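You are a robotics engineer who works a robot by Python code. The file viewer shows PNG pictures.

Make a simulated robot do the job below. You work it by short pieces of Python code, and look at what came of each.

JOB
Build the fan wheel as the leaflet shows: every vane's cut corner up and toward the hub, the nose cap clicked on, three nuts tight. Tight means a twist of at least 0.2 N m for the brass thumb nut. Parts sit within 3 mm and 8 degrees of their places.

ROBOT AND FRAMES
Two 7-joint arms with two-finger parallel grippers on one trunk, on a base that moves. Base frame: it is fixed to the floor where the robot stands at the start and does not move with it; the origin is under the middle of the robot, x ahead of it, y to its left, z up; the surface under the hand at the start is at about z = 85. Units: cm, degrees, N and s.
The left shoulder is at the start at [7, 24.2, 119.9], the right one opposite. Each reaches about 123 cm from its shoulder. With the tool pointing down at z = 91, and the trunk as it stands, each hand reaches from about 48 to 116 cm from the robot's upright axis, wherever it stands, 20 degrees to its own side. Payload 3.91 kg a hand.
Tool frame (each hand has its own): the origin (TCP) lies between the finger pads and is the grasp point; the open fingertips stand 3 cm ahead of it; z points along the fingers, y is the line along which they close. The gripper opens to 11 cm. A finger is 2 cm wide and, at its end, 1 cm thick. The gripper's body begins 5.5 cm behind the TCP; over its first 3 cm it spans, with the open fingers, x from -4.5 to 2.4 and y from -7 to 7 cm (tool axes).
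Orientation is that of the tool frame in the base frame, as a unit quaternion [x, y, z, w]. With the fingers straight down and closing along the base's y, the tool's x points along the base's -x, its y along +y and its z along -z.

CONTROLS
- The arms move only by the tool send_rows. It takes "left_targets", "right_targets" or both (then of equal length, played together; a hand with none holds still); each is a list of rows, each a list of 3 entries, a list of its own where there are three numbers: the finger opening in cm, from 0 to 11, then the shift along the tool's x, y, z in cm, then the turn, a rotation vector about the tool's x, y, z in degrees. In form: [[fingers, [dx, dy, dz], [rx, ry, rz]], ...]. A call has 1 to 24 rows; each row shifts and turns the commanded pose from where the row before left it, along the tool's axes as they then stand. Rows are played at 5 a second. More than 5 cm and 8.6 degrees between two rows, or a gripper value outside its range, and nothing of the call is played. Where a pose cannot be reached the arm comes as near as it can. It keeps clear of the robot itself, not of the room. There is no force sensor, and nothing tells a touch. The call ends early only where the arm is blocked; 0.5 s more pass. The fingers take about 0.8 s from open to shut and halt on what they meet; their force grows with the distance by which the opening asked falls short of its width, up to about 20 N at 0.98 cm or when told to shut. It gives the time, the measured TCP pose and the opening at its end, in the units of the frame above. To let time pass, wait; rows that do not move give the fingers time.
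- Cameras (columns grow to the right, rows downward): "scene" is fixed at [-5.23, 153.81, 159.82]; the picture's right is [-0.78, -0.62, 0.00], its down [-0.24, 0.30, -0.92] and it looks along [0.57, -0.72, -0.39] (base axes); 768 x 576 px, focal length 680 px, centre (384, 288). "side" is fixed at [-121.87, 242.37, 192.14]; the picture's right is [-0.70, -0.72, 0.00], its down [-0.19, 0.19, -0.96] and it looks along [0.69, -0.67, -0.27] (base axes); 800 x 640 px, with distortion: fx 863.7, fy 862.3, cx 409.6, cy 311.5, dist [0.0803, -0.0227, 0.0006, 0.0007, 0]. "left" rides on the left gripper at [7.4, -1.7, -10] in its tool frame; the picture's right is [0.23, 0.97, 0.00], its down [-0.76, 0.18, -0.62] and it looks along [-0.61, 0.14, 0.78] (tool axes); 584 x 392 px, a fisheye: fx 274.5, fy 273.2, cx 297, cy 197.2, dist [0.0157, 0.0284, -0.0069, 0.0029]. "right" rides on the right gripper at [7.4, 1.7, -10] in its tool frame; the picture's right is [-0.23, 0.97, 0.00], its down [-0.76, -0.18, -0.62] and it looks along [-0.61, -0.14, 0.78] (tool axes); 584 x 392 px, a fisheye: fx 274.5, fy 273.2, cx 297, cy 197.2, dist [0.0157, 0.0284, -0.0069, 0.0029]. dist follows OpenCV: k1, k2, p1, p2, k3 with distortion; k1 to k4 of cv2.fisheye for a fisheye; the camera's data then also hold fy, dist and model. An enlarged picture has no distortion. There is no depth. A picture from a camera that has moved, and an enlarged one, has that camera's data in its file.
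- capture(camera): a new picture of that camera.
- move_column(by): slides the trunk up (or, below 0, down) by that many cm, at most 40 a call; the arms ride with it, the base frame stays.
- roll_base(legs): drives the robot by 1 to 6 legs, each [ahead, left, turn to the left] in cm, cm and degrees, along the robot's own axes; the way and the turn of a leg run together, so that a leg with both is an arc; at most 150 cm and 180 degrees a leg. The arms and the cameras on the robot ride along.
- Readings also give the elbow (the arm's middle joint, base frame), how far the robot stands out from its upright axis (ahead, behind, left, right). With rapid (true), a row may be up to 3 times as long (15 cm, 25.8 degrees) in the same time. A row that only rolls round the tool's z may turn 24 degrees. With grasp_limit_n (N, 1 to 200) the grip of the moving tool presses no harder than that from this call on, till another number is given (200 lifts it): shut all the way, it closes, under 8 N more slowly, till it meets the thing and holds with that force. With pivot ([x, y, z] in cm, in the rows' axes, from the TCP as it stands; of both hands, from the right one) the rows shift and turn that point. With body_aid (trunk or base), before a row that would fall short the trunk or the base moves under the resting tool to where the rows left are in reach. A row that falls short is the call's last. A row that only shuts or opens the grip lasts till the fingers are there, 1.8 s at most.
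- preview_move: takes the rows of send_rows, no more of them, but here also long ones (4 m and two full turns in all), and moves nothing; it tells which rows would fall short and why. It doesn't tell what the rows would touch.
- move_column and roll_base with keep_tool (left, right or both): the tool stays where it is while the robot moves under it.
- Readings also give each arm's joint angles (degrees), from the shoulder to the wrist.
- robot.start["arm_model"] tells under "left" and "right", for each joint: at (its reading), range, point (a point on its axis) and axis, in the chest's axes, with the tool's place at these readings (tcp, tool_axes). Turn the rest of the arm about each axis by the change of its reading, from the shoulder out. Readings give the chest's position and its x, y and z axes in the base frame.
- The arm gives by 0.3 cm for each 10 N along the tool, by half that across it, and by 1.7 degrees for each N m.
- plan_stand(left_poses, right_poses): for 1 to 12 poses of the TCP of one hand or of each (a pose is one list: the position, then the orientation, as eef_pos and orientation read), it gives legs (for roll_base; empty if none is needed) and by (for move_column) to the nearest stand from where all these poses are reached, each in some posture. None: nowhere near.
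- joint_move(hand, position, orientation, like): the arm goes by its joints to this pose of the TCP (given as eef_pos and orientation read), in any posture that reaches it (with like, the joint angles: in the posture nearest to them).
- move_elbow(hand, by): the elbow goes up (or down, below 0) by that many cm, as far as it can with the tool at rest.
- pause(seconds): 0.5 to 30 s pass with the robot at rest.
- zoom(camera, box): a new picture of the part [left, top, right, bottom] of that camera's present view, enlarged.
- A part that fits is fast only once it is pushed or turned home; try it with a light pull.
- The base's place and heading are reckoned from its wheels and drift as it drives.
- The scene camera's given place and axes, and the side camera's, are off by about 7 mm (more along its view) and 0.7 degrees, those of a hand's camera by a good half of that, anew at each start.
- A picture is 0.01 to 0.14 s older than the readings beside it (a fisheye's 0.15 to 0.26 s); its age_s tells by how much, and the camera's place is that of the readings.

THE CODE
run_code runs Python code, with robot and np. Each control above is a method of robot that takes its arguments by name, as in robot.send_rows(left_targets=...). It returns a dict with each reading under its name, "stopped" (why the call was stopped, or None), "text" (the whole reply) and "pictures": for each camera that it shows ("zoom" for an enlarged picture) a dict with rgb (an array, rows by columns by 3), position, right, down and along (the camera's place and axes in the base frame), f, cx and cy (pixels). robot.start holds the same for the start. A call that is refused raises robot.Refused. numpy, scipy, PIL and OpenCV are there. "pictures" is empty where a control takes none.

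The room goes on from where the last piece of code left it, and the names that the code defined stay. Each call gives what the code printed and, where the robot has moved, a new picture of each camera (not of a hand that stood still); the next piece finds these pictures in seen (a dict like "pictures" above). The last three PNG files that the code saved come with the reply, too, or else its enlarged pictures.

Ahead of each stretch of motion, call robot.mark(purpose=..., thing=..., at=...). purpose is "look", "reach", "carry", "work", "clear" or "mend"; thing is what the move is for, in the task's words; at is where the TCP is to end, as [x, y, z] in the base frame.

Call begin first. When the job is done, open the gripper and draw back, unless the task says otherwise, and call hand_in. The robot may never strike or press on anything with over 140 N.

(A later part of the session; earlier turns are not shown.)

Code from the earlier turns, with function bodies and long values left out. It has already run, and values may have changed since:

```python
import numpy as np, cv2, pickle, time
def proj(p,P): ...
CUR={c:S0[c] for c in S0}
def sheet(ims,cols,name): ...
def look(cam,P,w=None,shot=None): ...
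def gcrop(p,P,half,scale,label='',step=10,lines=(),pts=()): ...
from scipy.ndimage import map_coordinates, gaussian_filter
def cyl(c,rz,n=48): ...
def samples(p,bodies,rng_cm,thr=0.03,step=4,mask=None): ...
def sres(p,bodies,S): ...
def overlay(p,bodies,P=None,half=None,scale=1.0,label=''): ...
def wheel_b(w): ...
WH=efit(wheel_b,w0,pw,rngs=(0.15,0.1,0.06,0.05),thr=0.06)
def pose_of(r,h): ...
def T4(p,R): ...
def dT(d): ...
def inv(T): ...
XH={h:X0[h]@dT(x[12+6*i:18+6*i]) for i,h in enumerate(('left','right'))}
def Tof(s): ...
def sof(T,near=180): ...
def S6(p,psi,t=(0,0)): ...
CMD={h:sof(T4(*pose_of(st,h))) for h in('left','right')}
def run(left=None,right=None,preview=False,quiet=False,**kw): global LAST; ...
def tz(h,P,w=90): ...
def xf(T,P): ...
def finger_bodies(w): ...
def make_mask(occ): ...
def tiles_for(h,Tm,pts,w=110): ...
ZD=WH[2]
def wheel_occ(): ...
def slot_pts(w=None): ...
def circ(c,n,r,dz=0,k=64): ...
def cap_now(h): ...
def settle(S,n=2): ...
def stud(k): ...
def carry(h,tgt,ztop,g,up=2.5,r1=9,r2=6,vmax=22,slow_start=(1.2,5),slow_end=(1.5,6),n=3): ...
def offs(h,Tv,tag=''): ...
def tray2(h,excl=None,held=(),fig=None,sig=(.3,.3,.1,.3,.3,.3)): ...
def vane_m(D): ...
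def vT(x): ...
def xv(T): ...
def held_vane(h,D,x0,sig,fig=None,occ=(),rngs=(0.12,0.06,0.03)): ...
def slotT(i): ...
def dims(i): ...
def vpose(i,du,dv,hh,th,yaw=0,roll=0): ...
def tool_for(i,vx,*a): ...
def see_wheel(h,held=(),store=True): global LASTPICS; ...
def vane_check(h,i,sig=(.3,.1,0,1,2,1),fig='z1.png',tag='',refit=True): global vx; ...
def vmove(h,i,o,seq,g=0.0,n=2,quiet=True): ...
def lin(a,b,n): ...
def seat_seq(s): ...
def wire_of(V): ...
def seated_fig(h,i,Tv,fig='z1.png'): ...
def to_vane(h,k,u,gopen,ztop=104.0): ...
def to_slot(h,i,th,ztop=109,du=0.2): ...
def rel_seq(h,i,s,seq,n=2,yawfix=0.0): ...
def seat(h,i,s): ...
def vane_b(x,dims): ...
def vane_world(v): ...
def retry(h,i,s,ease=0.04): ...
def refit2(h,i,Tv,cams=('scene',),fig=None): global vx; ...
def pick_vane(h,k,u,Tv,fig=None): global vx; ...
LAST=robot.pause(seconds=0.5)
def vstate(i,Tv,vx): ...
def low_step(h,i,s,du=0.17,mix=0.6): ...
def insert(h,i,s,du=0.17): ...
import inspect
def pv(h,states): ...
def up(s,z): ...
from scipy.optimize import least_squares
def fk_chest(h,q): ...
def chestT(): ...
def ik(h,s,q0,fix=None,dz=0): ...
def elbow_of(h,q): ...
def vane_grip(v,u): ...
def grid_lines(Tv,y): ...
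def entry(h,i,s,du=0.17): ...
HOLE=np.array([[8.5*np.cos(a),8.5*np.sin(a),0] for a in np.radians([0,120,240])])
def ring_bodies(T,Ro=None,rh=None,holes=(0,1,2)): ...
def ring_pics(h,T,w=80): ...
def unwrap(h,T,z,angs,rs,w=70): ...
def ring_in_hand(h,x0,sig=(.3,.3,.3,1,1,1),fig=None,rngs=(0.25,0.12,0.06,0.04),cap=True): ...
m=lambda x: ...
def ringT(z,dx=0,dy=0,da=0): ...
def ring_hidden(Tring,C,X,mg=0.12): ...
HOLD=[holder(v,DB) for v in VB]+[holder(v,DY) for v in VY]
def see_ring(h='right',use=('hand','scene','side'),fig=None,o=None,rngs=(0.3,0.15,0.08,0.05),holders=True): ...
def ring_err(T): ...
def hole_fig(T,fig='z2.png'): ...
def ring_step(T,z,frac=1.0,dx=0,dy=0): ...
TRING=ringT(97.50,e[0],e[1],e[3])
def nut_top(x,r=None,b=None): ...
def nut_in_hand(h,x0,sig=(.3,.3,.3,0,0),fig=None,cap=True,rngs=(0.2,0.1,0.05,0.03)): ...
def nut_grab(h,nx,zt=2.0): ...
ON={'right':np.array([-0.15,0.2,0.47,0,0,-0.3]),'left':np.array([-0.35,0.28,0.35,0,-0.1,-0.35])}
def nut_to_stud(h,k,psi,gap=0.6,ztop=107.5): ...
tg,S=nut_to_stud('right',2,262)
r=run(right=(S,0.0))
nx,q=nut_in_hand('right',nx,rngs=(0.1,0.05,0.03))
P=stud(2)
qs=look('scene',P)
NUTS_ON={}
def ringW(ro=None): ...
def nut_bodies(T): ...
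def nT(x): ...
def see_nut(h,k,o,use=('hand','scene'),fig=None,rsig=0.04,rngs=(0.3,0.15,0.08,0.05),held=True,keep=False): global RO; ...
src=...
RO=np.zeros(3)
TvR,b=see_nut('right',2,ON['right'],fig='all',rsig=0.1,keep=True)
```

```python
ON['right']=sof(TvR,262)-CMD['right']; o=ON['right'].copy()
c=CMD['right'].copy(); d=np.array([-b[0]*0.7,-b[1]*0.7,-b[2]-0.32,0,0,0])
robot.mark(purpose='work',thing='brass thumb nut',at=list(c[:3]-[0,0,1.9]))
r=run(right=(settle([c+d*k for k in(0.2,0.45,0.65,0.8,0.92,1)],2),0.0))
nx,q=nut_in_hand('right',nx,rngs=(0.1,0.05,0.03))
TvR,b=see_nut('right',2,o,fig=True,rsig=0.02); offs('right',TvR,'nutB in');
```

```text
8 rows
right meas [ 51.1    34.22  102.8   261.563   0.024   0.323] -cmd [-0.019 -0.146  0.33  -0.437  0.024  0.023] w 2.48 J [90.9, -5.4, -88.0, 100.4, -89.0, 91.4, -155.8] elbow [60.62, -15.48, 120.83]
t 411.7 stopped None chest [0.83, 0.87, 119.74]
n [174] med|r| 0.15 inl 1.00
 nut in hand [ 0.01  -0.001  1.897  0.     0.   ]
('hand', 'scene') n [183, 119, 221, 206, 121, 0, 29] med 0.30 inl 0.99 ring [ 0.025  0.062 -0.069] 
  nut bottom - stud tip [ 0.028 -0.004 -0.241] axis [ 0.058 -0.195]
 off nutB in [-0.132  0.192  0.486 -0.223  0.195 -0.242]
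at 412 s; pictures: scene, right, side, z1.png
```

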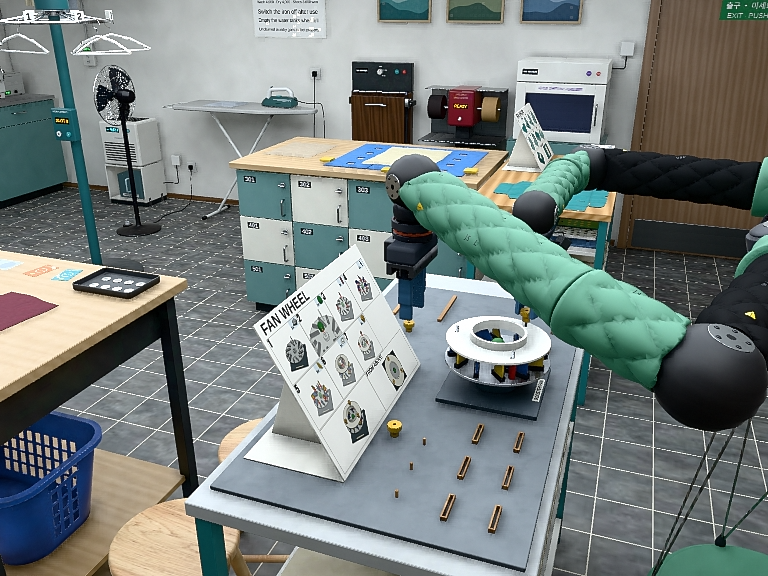

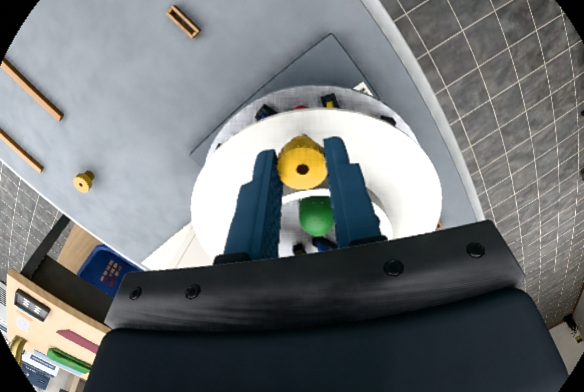

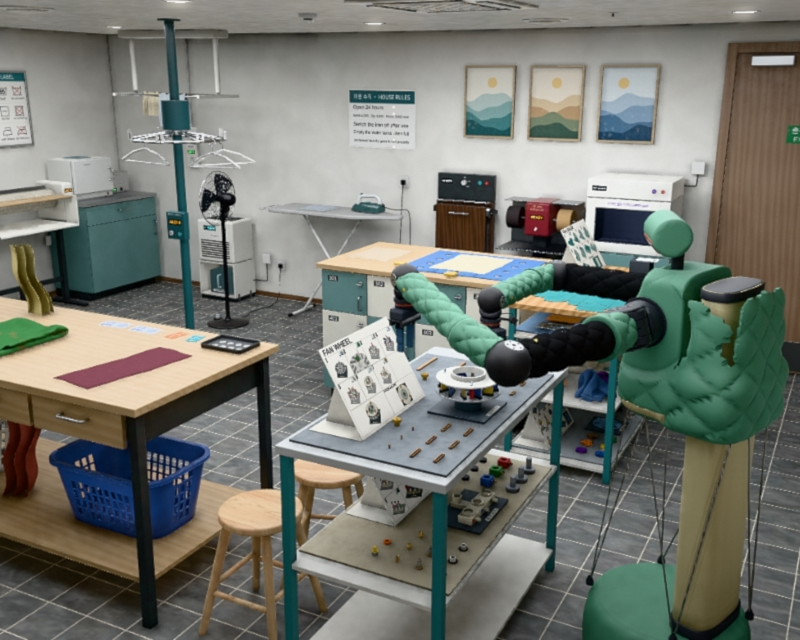

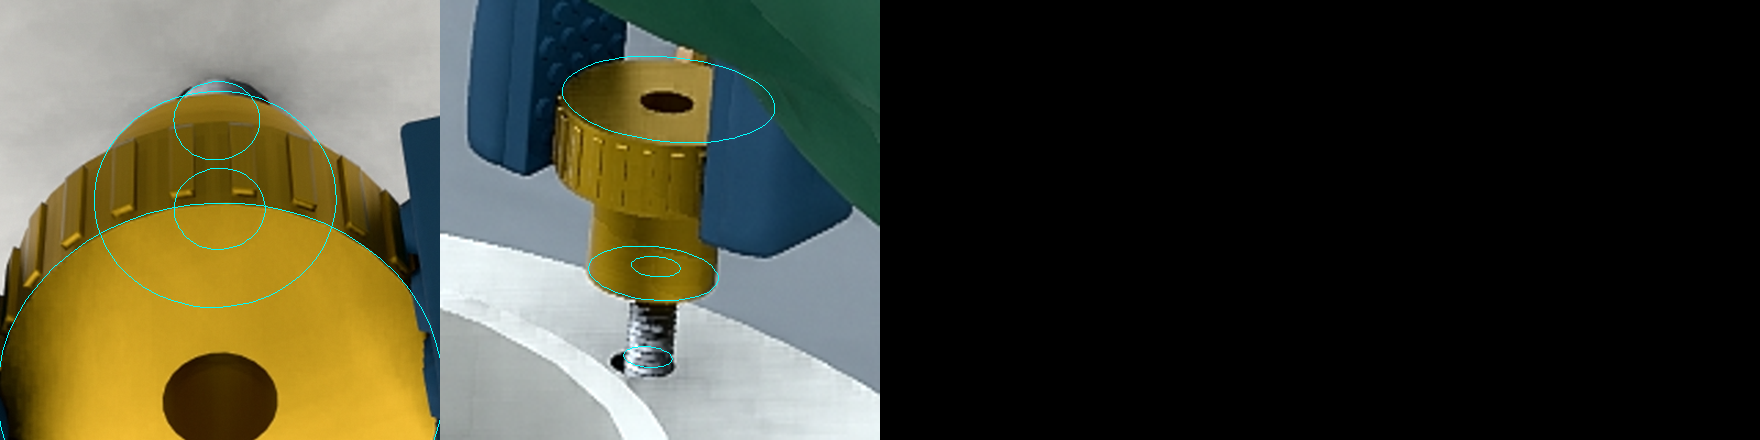

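```python
c=CMD['right'].copy(); d=np.array([0,0,-0.3,0,0,0])
r=run(right=(settle([c+d*k for k in(0.35,0.7,1)],2),0.0))
nx,q=nut_in_hand('right',nx,rngs=(0.1,0.05,0.03))
TvR,b=see_nut('right',2,o+[0,0,0.15,0,0,0],fig=True,rsig=0.02); offs('right',TvR,'nutB in2');
```

```text
5 rows
right meas [ 51.27   34.32  102.55  261.563   0.024   0.323] -cmd [ 0.151 -0.046  0.38  -0.437  0.024  0.023] w 2.48 J [90.7, -5.4, -88.2, 100.5, -89.2, 91.3, -155.8] elbow [60.4, -15.2, 120.81]
t 412.8 stopped None chest [0.83, 0.87, 119.74]
n [174] med|r| 0.15 inl 1.00
 nut in hand [ 0.011 -0.001  1.896  0.     0.   ]
('hand', 'scene') n [183, 117, 224, 202, 123, 1, 34] med 0.29 inl 0.99 ring [ 0.022  0.067 -0.069] 
  nut bottom - stud tip [ 0.031 -0.004 -0.496] axis [ 0.078 -0.222]
 off nutB in2 [-0.127  0.19   0.53  -0.223  0.222 -0.222]
at 413 s; pictures: scene, side, z1.png
```

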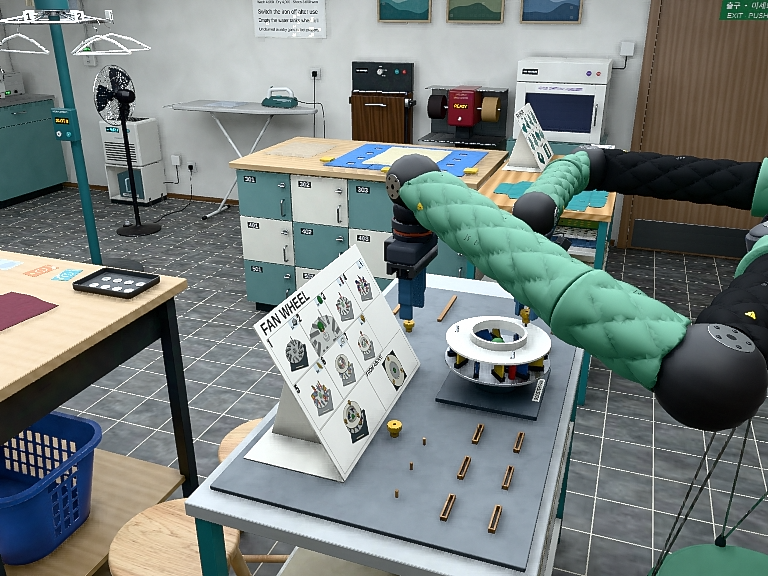

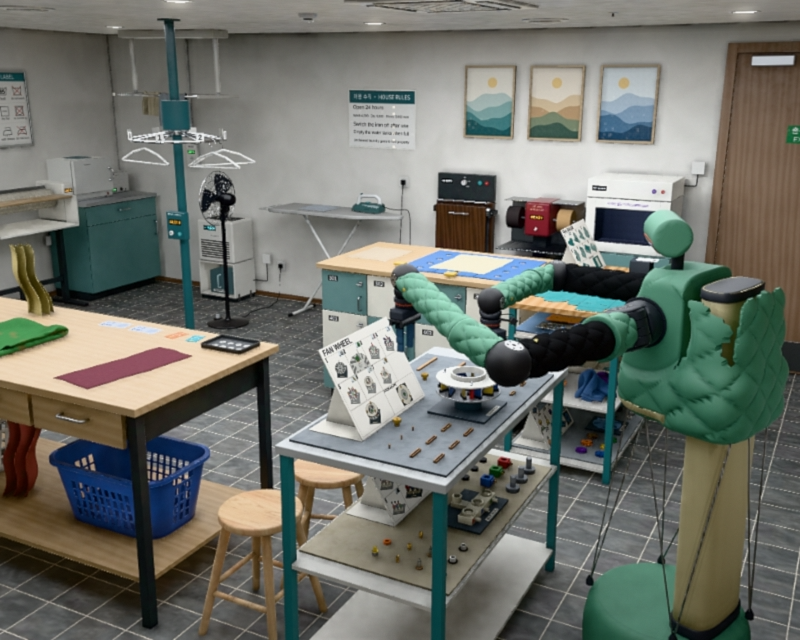

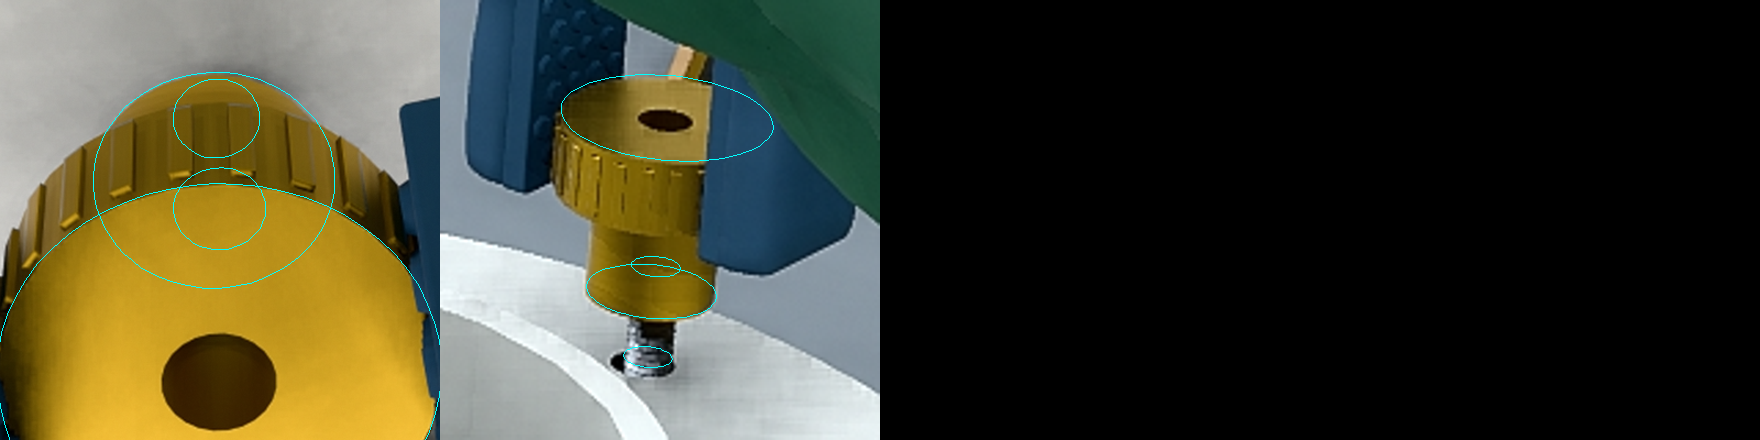

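```python
c=CMD['right'].copy(); d=np.array([-0.015,0,-0.4,0,0,0])
r=run(right=(settle([c+d*k for k in(0.3,0.6,0.85,1)],2),0.0))
nx,q=nut_in_hand('right',nx,rngs=(0.1,0.05,0.03))
TvR,b=see_nut('right',2,o+[0,0,0.2,0,0,0],fig=True,rsig=0.02); offs('right',TvR,'nutB in3');
```

```text
6 rows
right meas [ 51.19   34.29  102.09  261.725  -0.213   0.422] -cmd [ 0.086 -0.076  0.32  -0.275 -0.213  0.122] w 2.47 J [90.5, -5.4, -88.5, 100.3, -89.3, 91.1, -155.9] elbow [60.48, -15.47, 120.32]
t 414.1 stopped None chest [0.79, 0.66, 119.73]
n [176] med|r| 0.16 inl 0.99
 nut in hand [-0.01  -0.006  1.928  0.     0.   ]
('hand', 'scene') n [181, 113, 225, 199, 125, 0, 37] med 0.29 inl 0.97 ring [ 0.022  0.065 -0.068] 
  nut bottom - stud tip [ 0.026  0.021 -0.943] axis [ 0.254 -0.122]
 off nutB in3 [-0.112  0.203  0.514 -0.186  0.122 -0.046]
at 414 s; pictures: scene, right, side, z1.png
```

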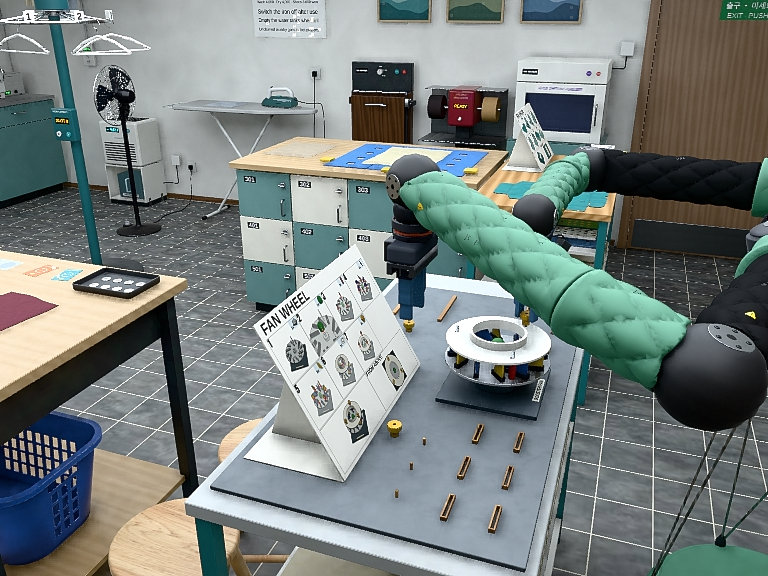

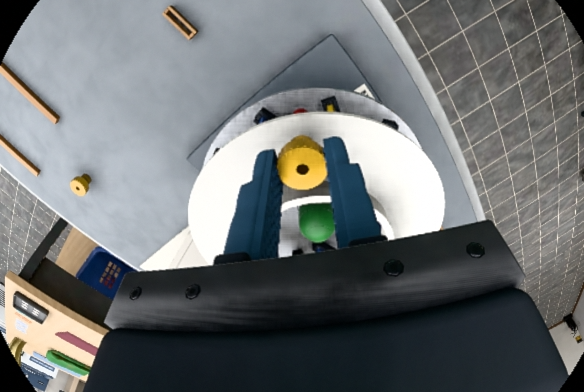

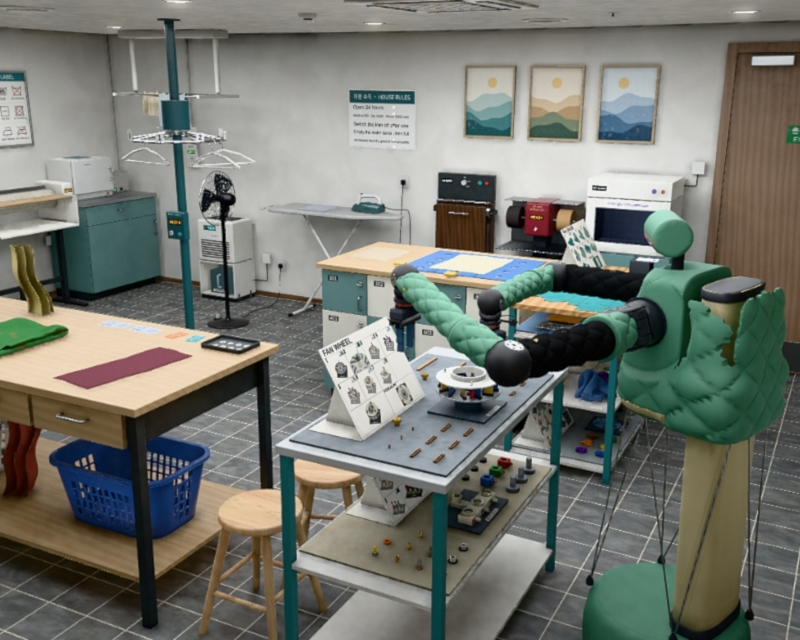

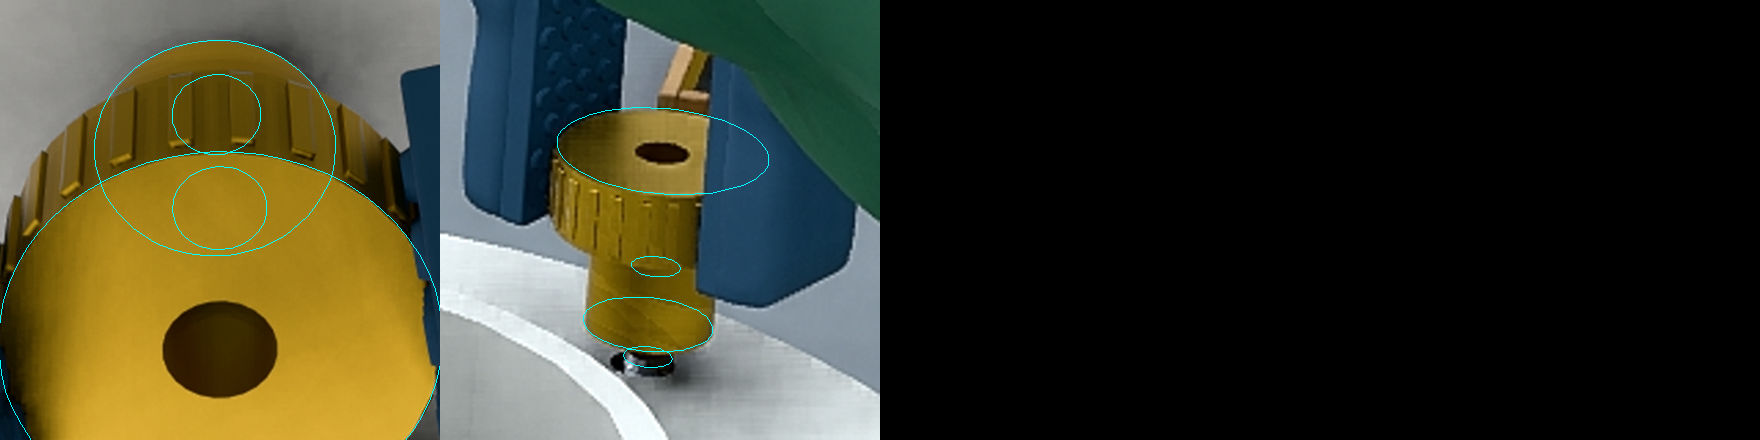

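```python
c=CMD['right'].copy(); d=np.array([-0.01,-0.01,-0.3,0,0,0])
r=run(right=(settle([c+d*k for k in(0.35,0.7,1)],2),0.0))
nx,q=nut_in_hand('right',nx,rngs=(0.1,0.05,0.03))
TvR,b=see_nut('right',2,o+[0,0,0.25,0,0,0],fig=True,rsig=0.02); offs('right',TvR,'nutB in4');
```

```text
5 rows
right meas [ 51.1    34.25  101.94  261.563   0.099   0.237] -cmd [ 0.006 -0.106  0.47  -0.437  0.099 -0.063] w 2.43 J [90.4, -5.3, -88.5, 100.6, -89.5, 90.9, -155.8] elbow [60.51, -15.59, 120.33]
t 415.2 stopped None chest [0.76, 0.7, 119.74]
n [174] med|r| 0.14 inl 1.00
 nut in hand [-0.021 -0.002  1.949  0.     0.   ]
('hand', 'scene') n [183, 110, 228, 198, 125, 0, 36] med 0.29 inl 0.98 ring [ 0.018  0.061 -0.06 ] 
  nut bottom - stud tip [-0.033  0.011 -1.06 ] axis [ 0.063 -0.323]
 off nutB in4 [-0.174  0.176  0.718 -0.221  0.323 -0.237]
at 415 s; pictures: scene, side, z1.png
```

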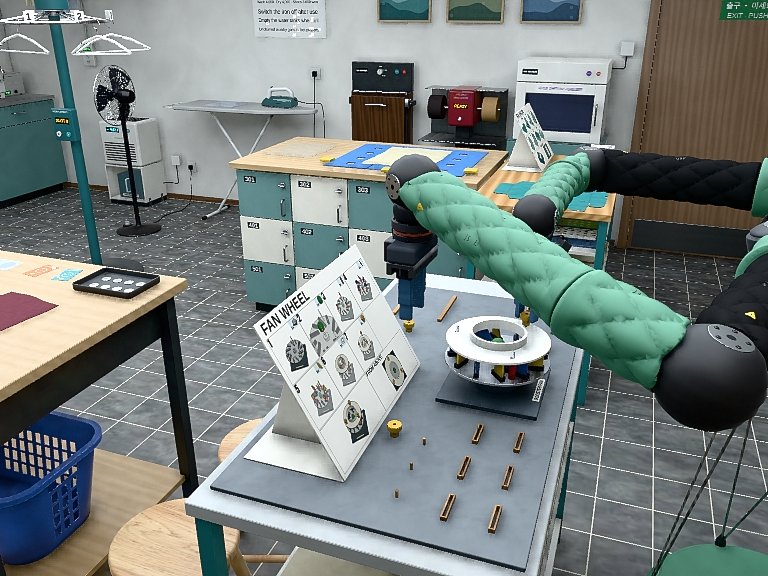

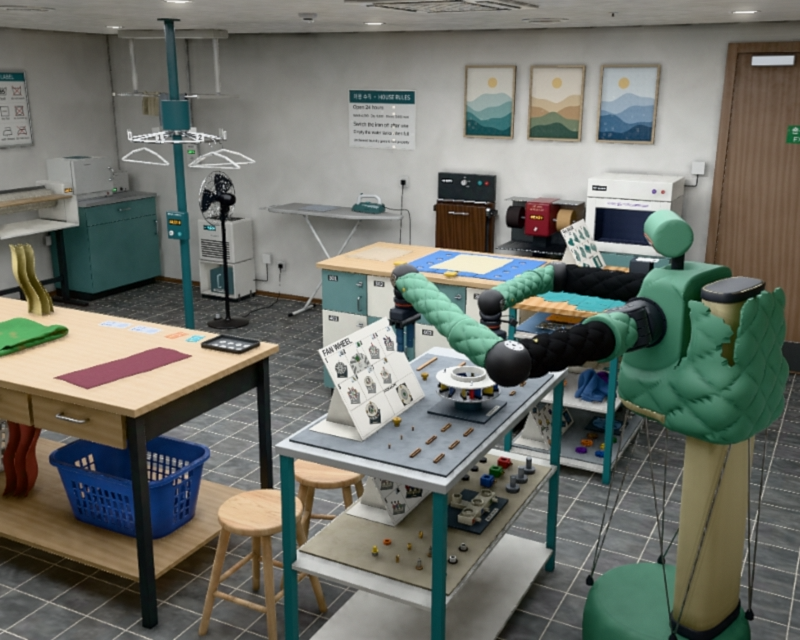

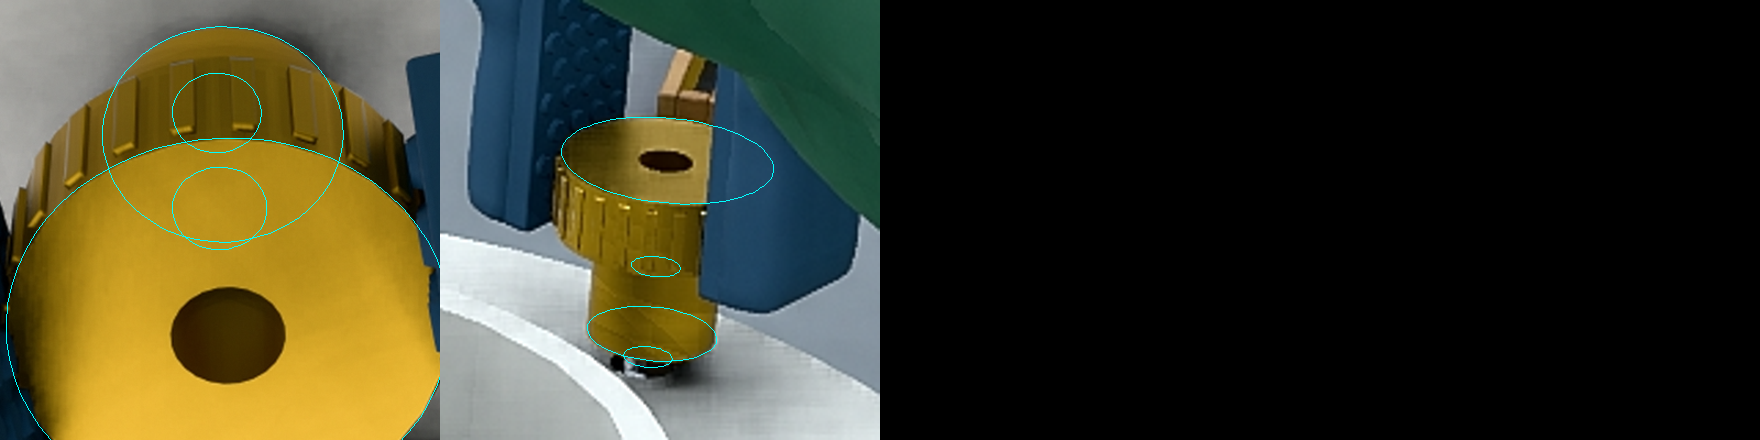

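```python
def twist(h,ang,dz=0.0,step=22.0,grip=0.0,n=2,quiet=False):
    c=CMD[h].copy(); k=int(np.ceil(abs(ang)/step))+1
    w=np.ones(k); w[0]=w[-1]=0.5; f=np.cumsum(w)/w.sum()
    S=settle([c+np.array([0,0,dz,-ang,0,0])*u for u in f],n)
    return run(**{h:(S,grip)},quiet=quiet)
robot.mark(purpose='work',thing='brass thumb nut',at=list(CMD['right'][:3]))
r=twist('right',318)
nx,q=nut_in_hand('right',nx,rngs=(0.2,0.1,0.05,0.03))
TvR,b=see_nut('right',2,o+[0,0,0.15,0,0,0],fig=True,rsig=0.02); offs('right',TvR,'nutB t1'); print(r["right joints allow a turn about the tool's z of"])
```

```text
18 rows
right meas [ 51.08   34.19  101.82  -56.206   0.303  -0.162] -cmd [-0.014 -0.166  0.35  -0.206  0.303 -0.462] w 2.39 J [92.2, -5.2, -90.3, 100.8, -88.5, 88.6, 162.2] elbow [60.43, -15.59, 122.32]
t 418.9 stopped None chest [0.8, 0.78, 119.97]
n [159] med|r| 0.17 inl 0.99
 nut in hand [-0.057 -0.012  1.875  0.     0.   ]
('hand', 'scene') n [161, 177, 18, 128, 0, 31] med 0.42 inl 0.94 ring [ 0.045  0.067 -0.277] 
  nut bottom - stud tip [ 0.008  0.089 -1.118] axis [0.271 0.512]
 off nutB t1 [-0.089  0.283  0.586  0.461 -0.512 -0.029]
[10.0, -330.0]
at 419 s; pictures: scene, right, side, z1.png
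```

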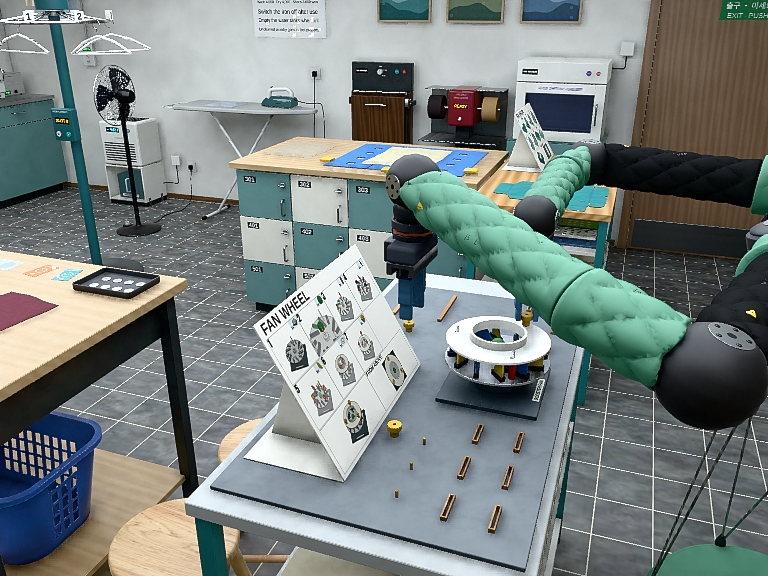

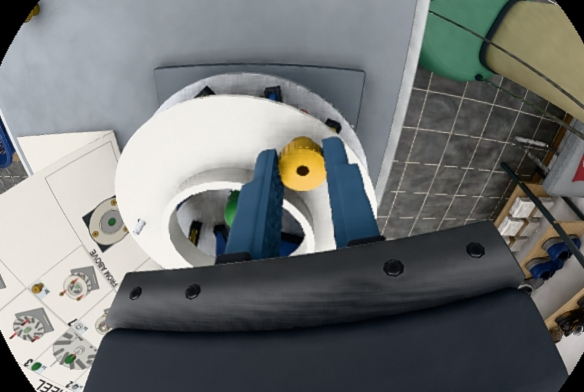

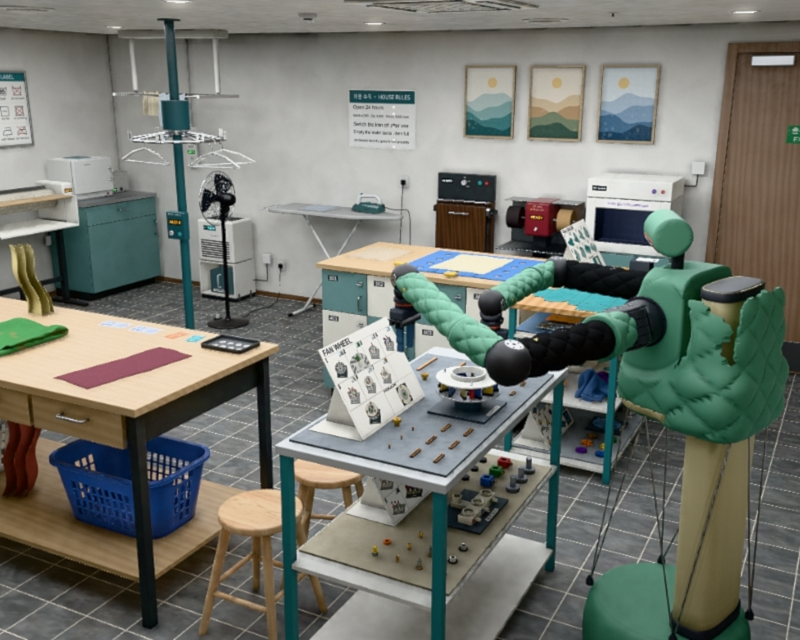

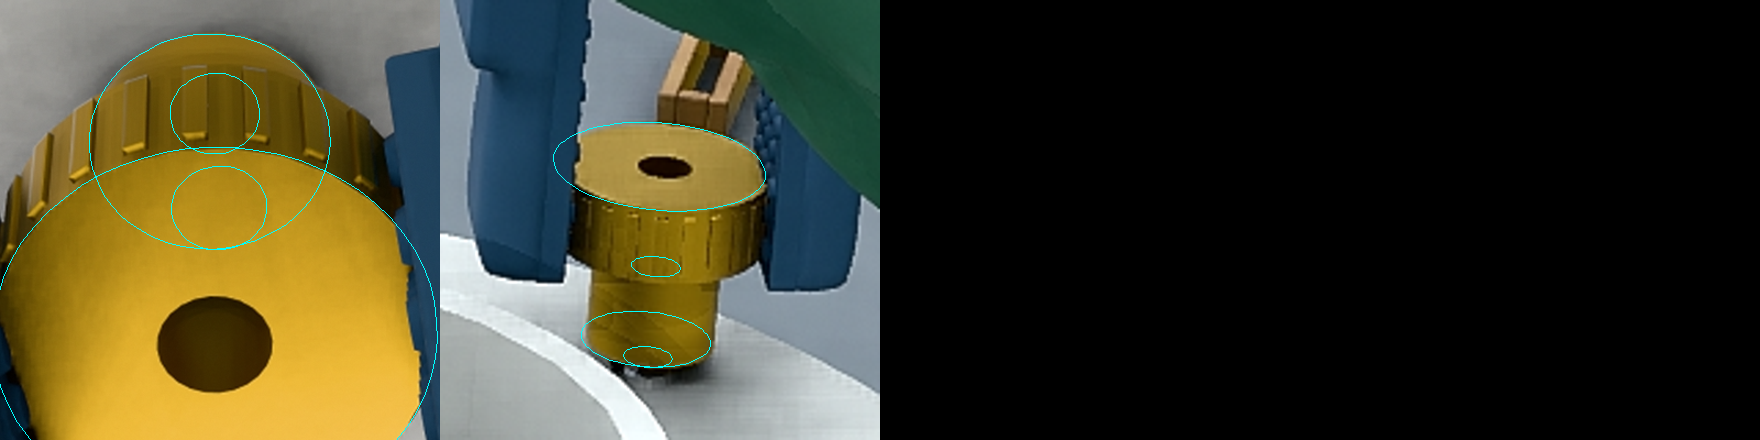

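```python
def nut_z(k,z0,T=None,h='right',cam='scene',fig=None,cap=True):
    if cap: CUR[cam]=robot.capture(camera=cam)['pictures'][cam]
    s_=stud(k); q=look(cam,[*s_[:2],z0-1.2])
    occ=[xf(T,V) for V in finger_bodies(LAST[h+'_grip_width'])] if T is not None else []
    def m(x):
        N=T4([s_[0]+x[1]*0.87,s_[1]+x[1]*0.49,x[0]],np.eye(3))
        return [(xf(N,cyl([0,0],[(0.338,0)],32)),'dark'),(xf(N,cyl([0,0],[(0.8,-1.7),(0.8,-2.4)],32)),'yellow',{'skip':lambda i,j:i<32 and j<32})]
    mk=make_mask(occ); x=np.array([z0,0.0])
    for rg in(0.2,0.1,0.06):
        S=samples(q,m(x),rg,0.02,step=2,mask=mk); x=least_squares(lambda y:sres(q,m(y),S),x,loss='cauchy').x
    print(' nut top z %.3f side %.3f  gap to ring %.3f  n %d'%(x[0],x[1],x[0]-2.4-ringW()[2,3],len(S)))
    if fig: fig.append(overlay(q,m(x),[*s_[:2],x[0]-1.2],80,2.75))
    return x[0]
def ribs(h,nx,q=None):
    """phase (deg, tool frame, modulo 15) of the knurl"""
    q=q or tz(h,np.array(nx[:3])+[0,0,0.6],84); a=np.radians(np.arange(-45,45,0.25)); G=q['rgb'].astype(float).mean(2); best=None
    for dz in np.arange(0.02,0.2,0.01):
        P=np.c_[nx[0]+1.315*np.cos(a),nx[1]+1.315*np.sin(a),np.full(len(a),nx[2]+dz)]; uv=proj(q,P); v=map_coordinates(G,[uv[:,1],uv[:,0]],order=1)
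        v=v-gaussian_filter(v,40); c_=(v*np.exp(24j*a)).mean()
        if best is None or abs(c_)>abs(best[0]): best=(c_,dz)
    ph=np.degrees(np.angle(best[0]))/24%15; print(' knurl phase in hand %.1f (amp %.1f dz %.2f)'%(ph,abs(best[0]),best[1])); return ph
F=[None]; zB=nut_z(2,100.15,TvR,fig=F); ph=ribs('right',nx,q); sheet(F[1:],1,'z1.png')
```

```text
nut top z 100.140 side -0.008  gap to ring 0.308  n 67
 knurl phase in hand 7.2 (amp 14.6 dz 0.13)
at 419 s; pictures: z1.png
```

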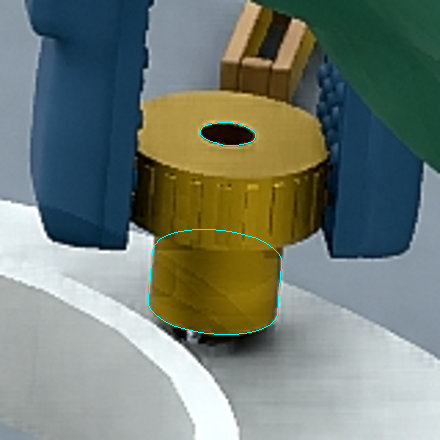

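```python
def rewind(h,k,zn,psi,o,wopen=3.4,xy=None):
    c=CMD[h].copy(); zg=zn+2.0-o[2]; zl=max(zg,102.4-o[2],c[2]); t=c.copy(); t[2]=zg; t[3]=psi; t[:2]=stud(k)[:2]-o[:2] if xy is None else xy
    a=c.copy(); a[2]=zl; a[3]+=8; b=t.copy(); b[2]=zl; b[3]-=8; a[:2]=t[:2]
    n=int(np.ceil((b[3]-a[3])/23.5)); S=[c,a]+[a+(b-a)*(i+1)/n for i in range(n)]+[t,t,t]
    return run(**{h:(S,[wopen]*(len(S)-1)+[0.0])},quiet=True)
def after(h,k,z0,o,fig=True):
    global nx
    nx,q=nut_in_hand(h,[0,0,2.0,0,0],rngs=(0.25,0.12,0.05,0.03)); T=Tof(CMD[h]+o); T[:3,3]=np.r_[stud(k)[:2],z0]-T[:3,:3]@nx[:3]
    F=[gcrop(q,nx[:3]+[0,0,.4],220,1)]; z=nut_z(k,z0,T,h,fig=F); ph=ribs(h,nx,q); print(' w',LAST[h+'_grip_width'],'z offset',z+nx[2]-CMD[h][2],'yaw lag',sof(T4(*pose_of(LAST,h)),CMD[h][3])[3]-CMD[h][3])
    if fig: sheet(F,2,'z1.png')
    return z,ph
oB=np.array([-0.16,0.2,0.47,0,0,-0.3])
r=rewind('right',2,zB,266,oB); assert not r['stopped']
zB,ph0=after('right',2,zB,oB,fig=False)
r=twist('right',324); zB,ph=after('right',2,zB-0.09,oB)
```

```text
n [170] med|r| 0.14 inl 1.00
 nut in hand [-0.01  -0.009  1.877  0.     0.   ]
 nut top z 100.141 side -0.036  gap to ring 0.308  n 50
 knurl phase in hand 13.1 (amp 10.6 dz 0.12)
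 w 2.43 z offset 0.347822608572514 yaw lag -0.13420643387053133
18 rows
right meas [ 51.06   34.26  101.66  -58.31    0.212   0.144] -cmd [-0.053 -0.105 -0.01  -0.31   0.212 -0.156] w 2.37 J [91.8, -5.2, -89.7, 100.8, -88.8, 89.3, 164.4] elbow [60.63, -15.34, 121.31]
t 427.5 stopped None chest [0.92, 0.81, 119.68]
n [163] med|r| 0.15 inl 1.00
 nut in hand [-0.049 -0.011  1.89   0.     0.   ]
 nut top z 100.053 side 0.007  gap to ring 0.220  n 65
 knurl phase in hand 7.4 (amp 13.0 dz 0.14)
 w 2.37 z offset 0.27253416176630196 yaw lag -0.30962074765158576
at 428 s; pictures: scene, side, z1.png
```

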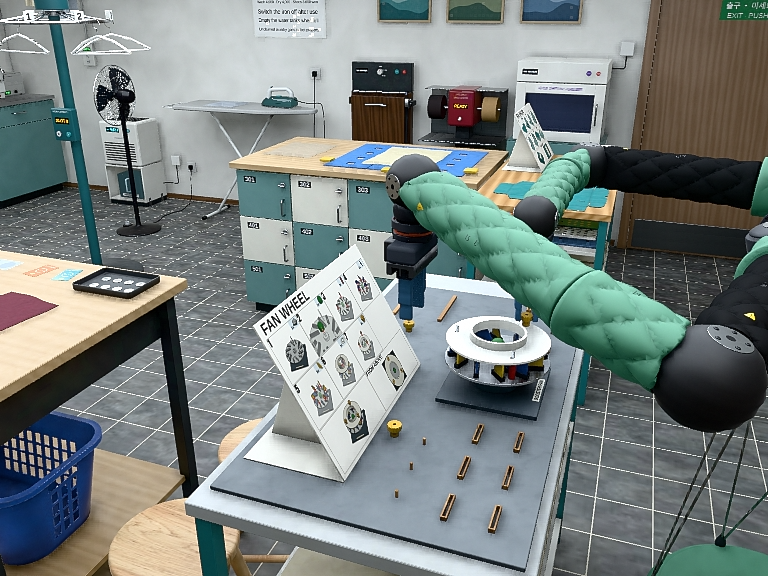

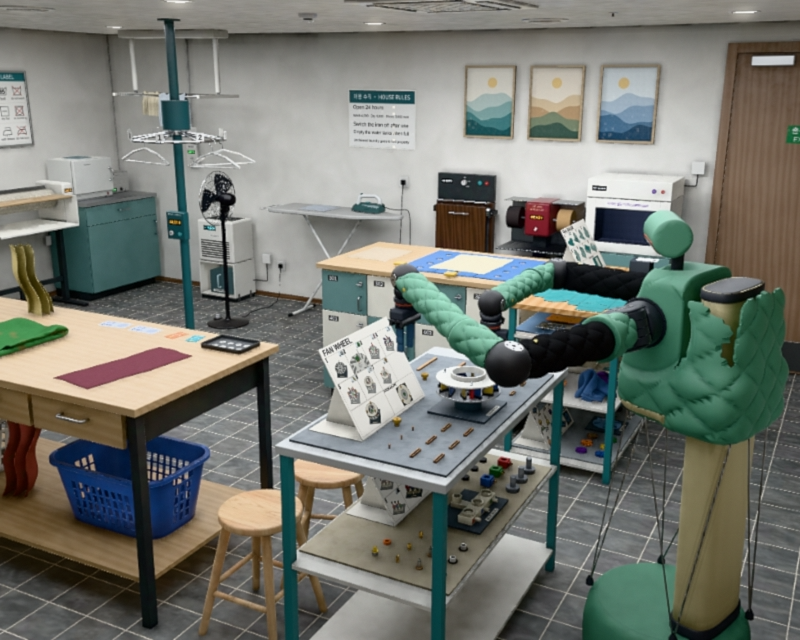

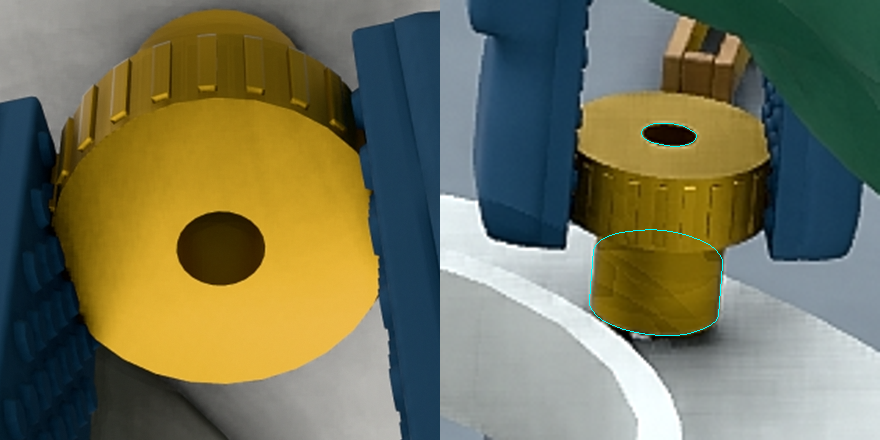

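```python
oB[2]=0.38
def twist(h,ang,dz=0.0,step=23.0,grip=0.0,n=2,quiet=True):
    c=CMD[h].copy(); e=min(8.0,abs(ang)/2)*np.sign(ang); k=int(np.ceil((abs(ang)-2*abs(e))/step))
    a=c+[0,0,dz/2,-e,0,0]; b=c+[0,0,dz/2,-(ang-e),0,0]; t=c+[0,0,dz,-ang,0,0]
    S=settle([a]+[a+(b-a)*(i+1)/k for i in range(k)]+[t],n)
    return run(**{h:(S,grip)},quiet=quiet)
for i in range(2):
    r=rewind('right',2,zB,266,oB); assert not r['stopped']
    r=twist('right',324,-0.08); assert not r['stopped']
    zB,ph=after('right',2,zB-0.09,oB)
```

```text
n [161] med|r| 0.16 inl 1.00
 nut in hand [ 0.001 -0.012  2.089  0.     0.   ]
 nut top z 99.974 side -0.000  gap to ring 0.142  n 67
 knurl phase in hand 7.0 (amp 13.1 dz 0.14)
 w 2.34 z offset 0.4704548496213903 yaw lag -0.05353258353506618
n [164] med|r| 0.14 inl 1.00
 nut in hand [ 0.017 -0.009  2.068  0.     0.   ]
 nut top z 99.887 side 0.021  gap to ring 0.054  n 58
 knurl phase in hand 6.7 (amp 13.2 dz 0.13)
 w 2.33 z offset 0.4400998076333451 yaw lag -0.25382420402510775
at 444 s; pictures: scene, side, z1.png
```

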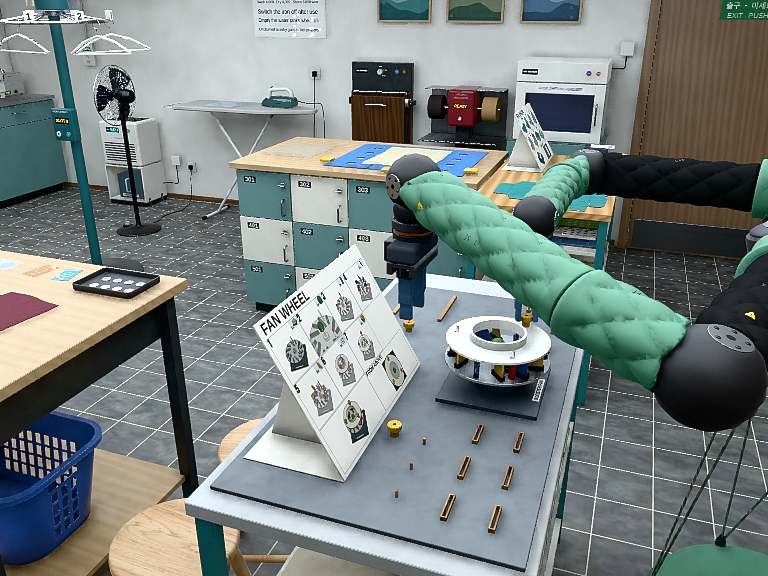

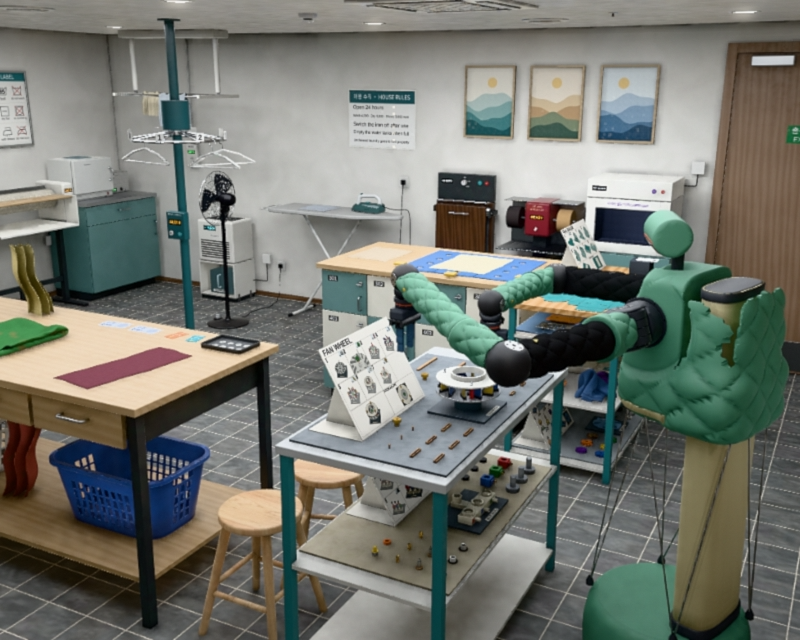

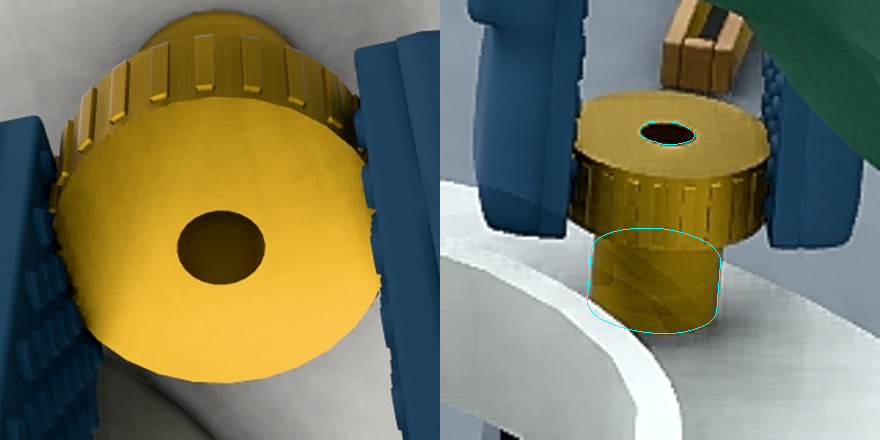

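```python
r=rewind('right',2,zB,266,oB); assert not r['stopped']
r=twist('right',142.5,-0.04); zB,ph=after('right',2,zB-0.04,oB)
```

```text
n [107] med|r| 0.18 inl 0.96
 nut in hand [ 0.078 -0.014  2.093  0.     0.   ]
 nut top z 99.851 side 0.029  gap to ring 0.018  n 55
 knurl phase in hand 8.1 (amp 6.7 dz 0.11)
 w 2.34 z offset 0.4775312676093506 yaw lag -0.217926892260067
at 451 s; pictures: scene, right, side, z1.png
```

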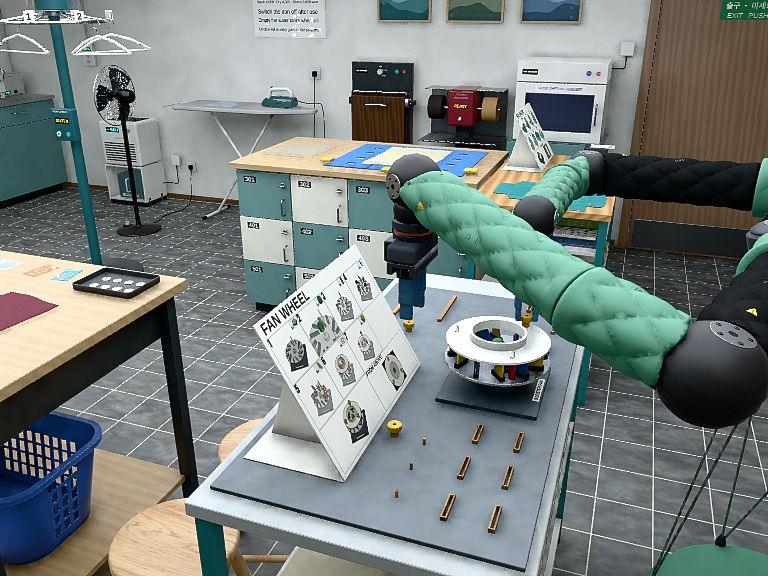

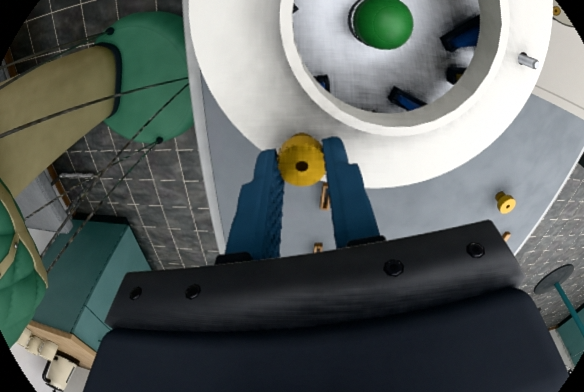

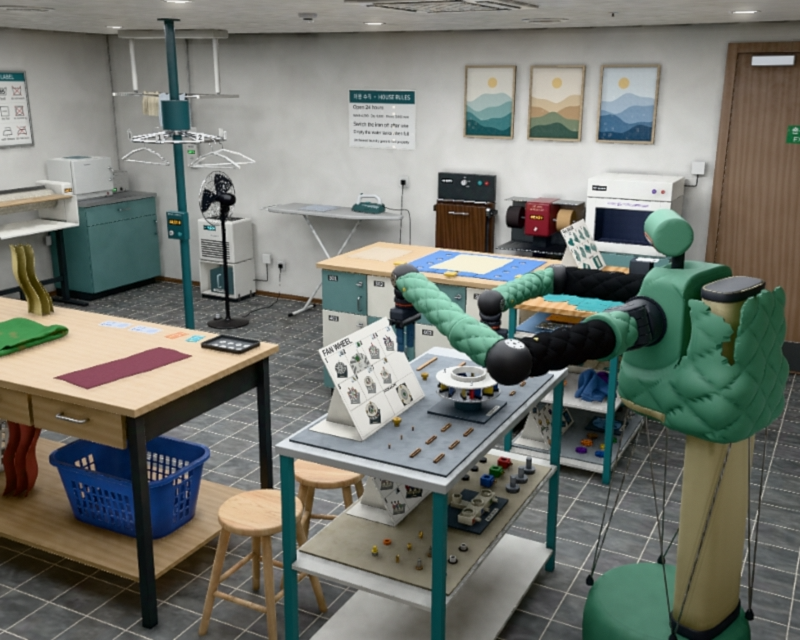

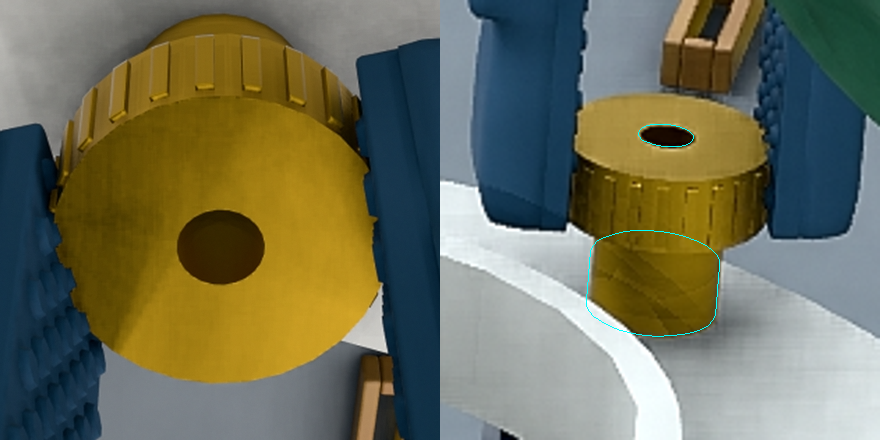

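```python
r=twist('right',67.5,-0.01); zB,ph=after('right',2,zB-0.015,oB)
```

```text
n [98] med|r| 0.14 inl 0.97
 nut in hand [ 0.04  -0.012  2.11   0.     0.   ]
 nut top z 99.862 side -0.034  gap to ring 0.029  n 28
 knurl phase in hand 6.8 (amp 12.7 dz 0.13)
 w 2.34 z offset 0.5159015559225821 yaw lag 0.30669300558798085
at 453 s; pictures: scene, right, side, z1.png
```

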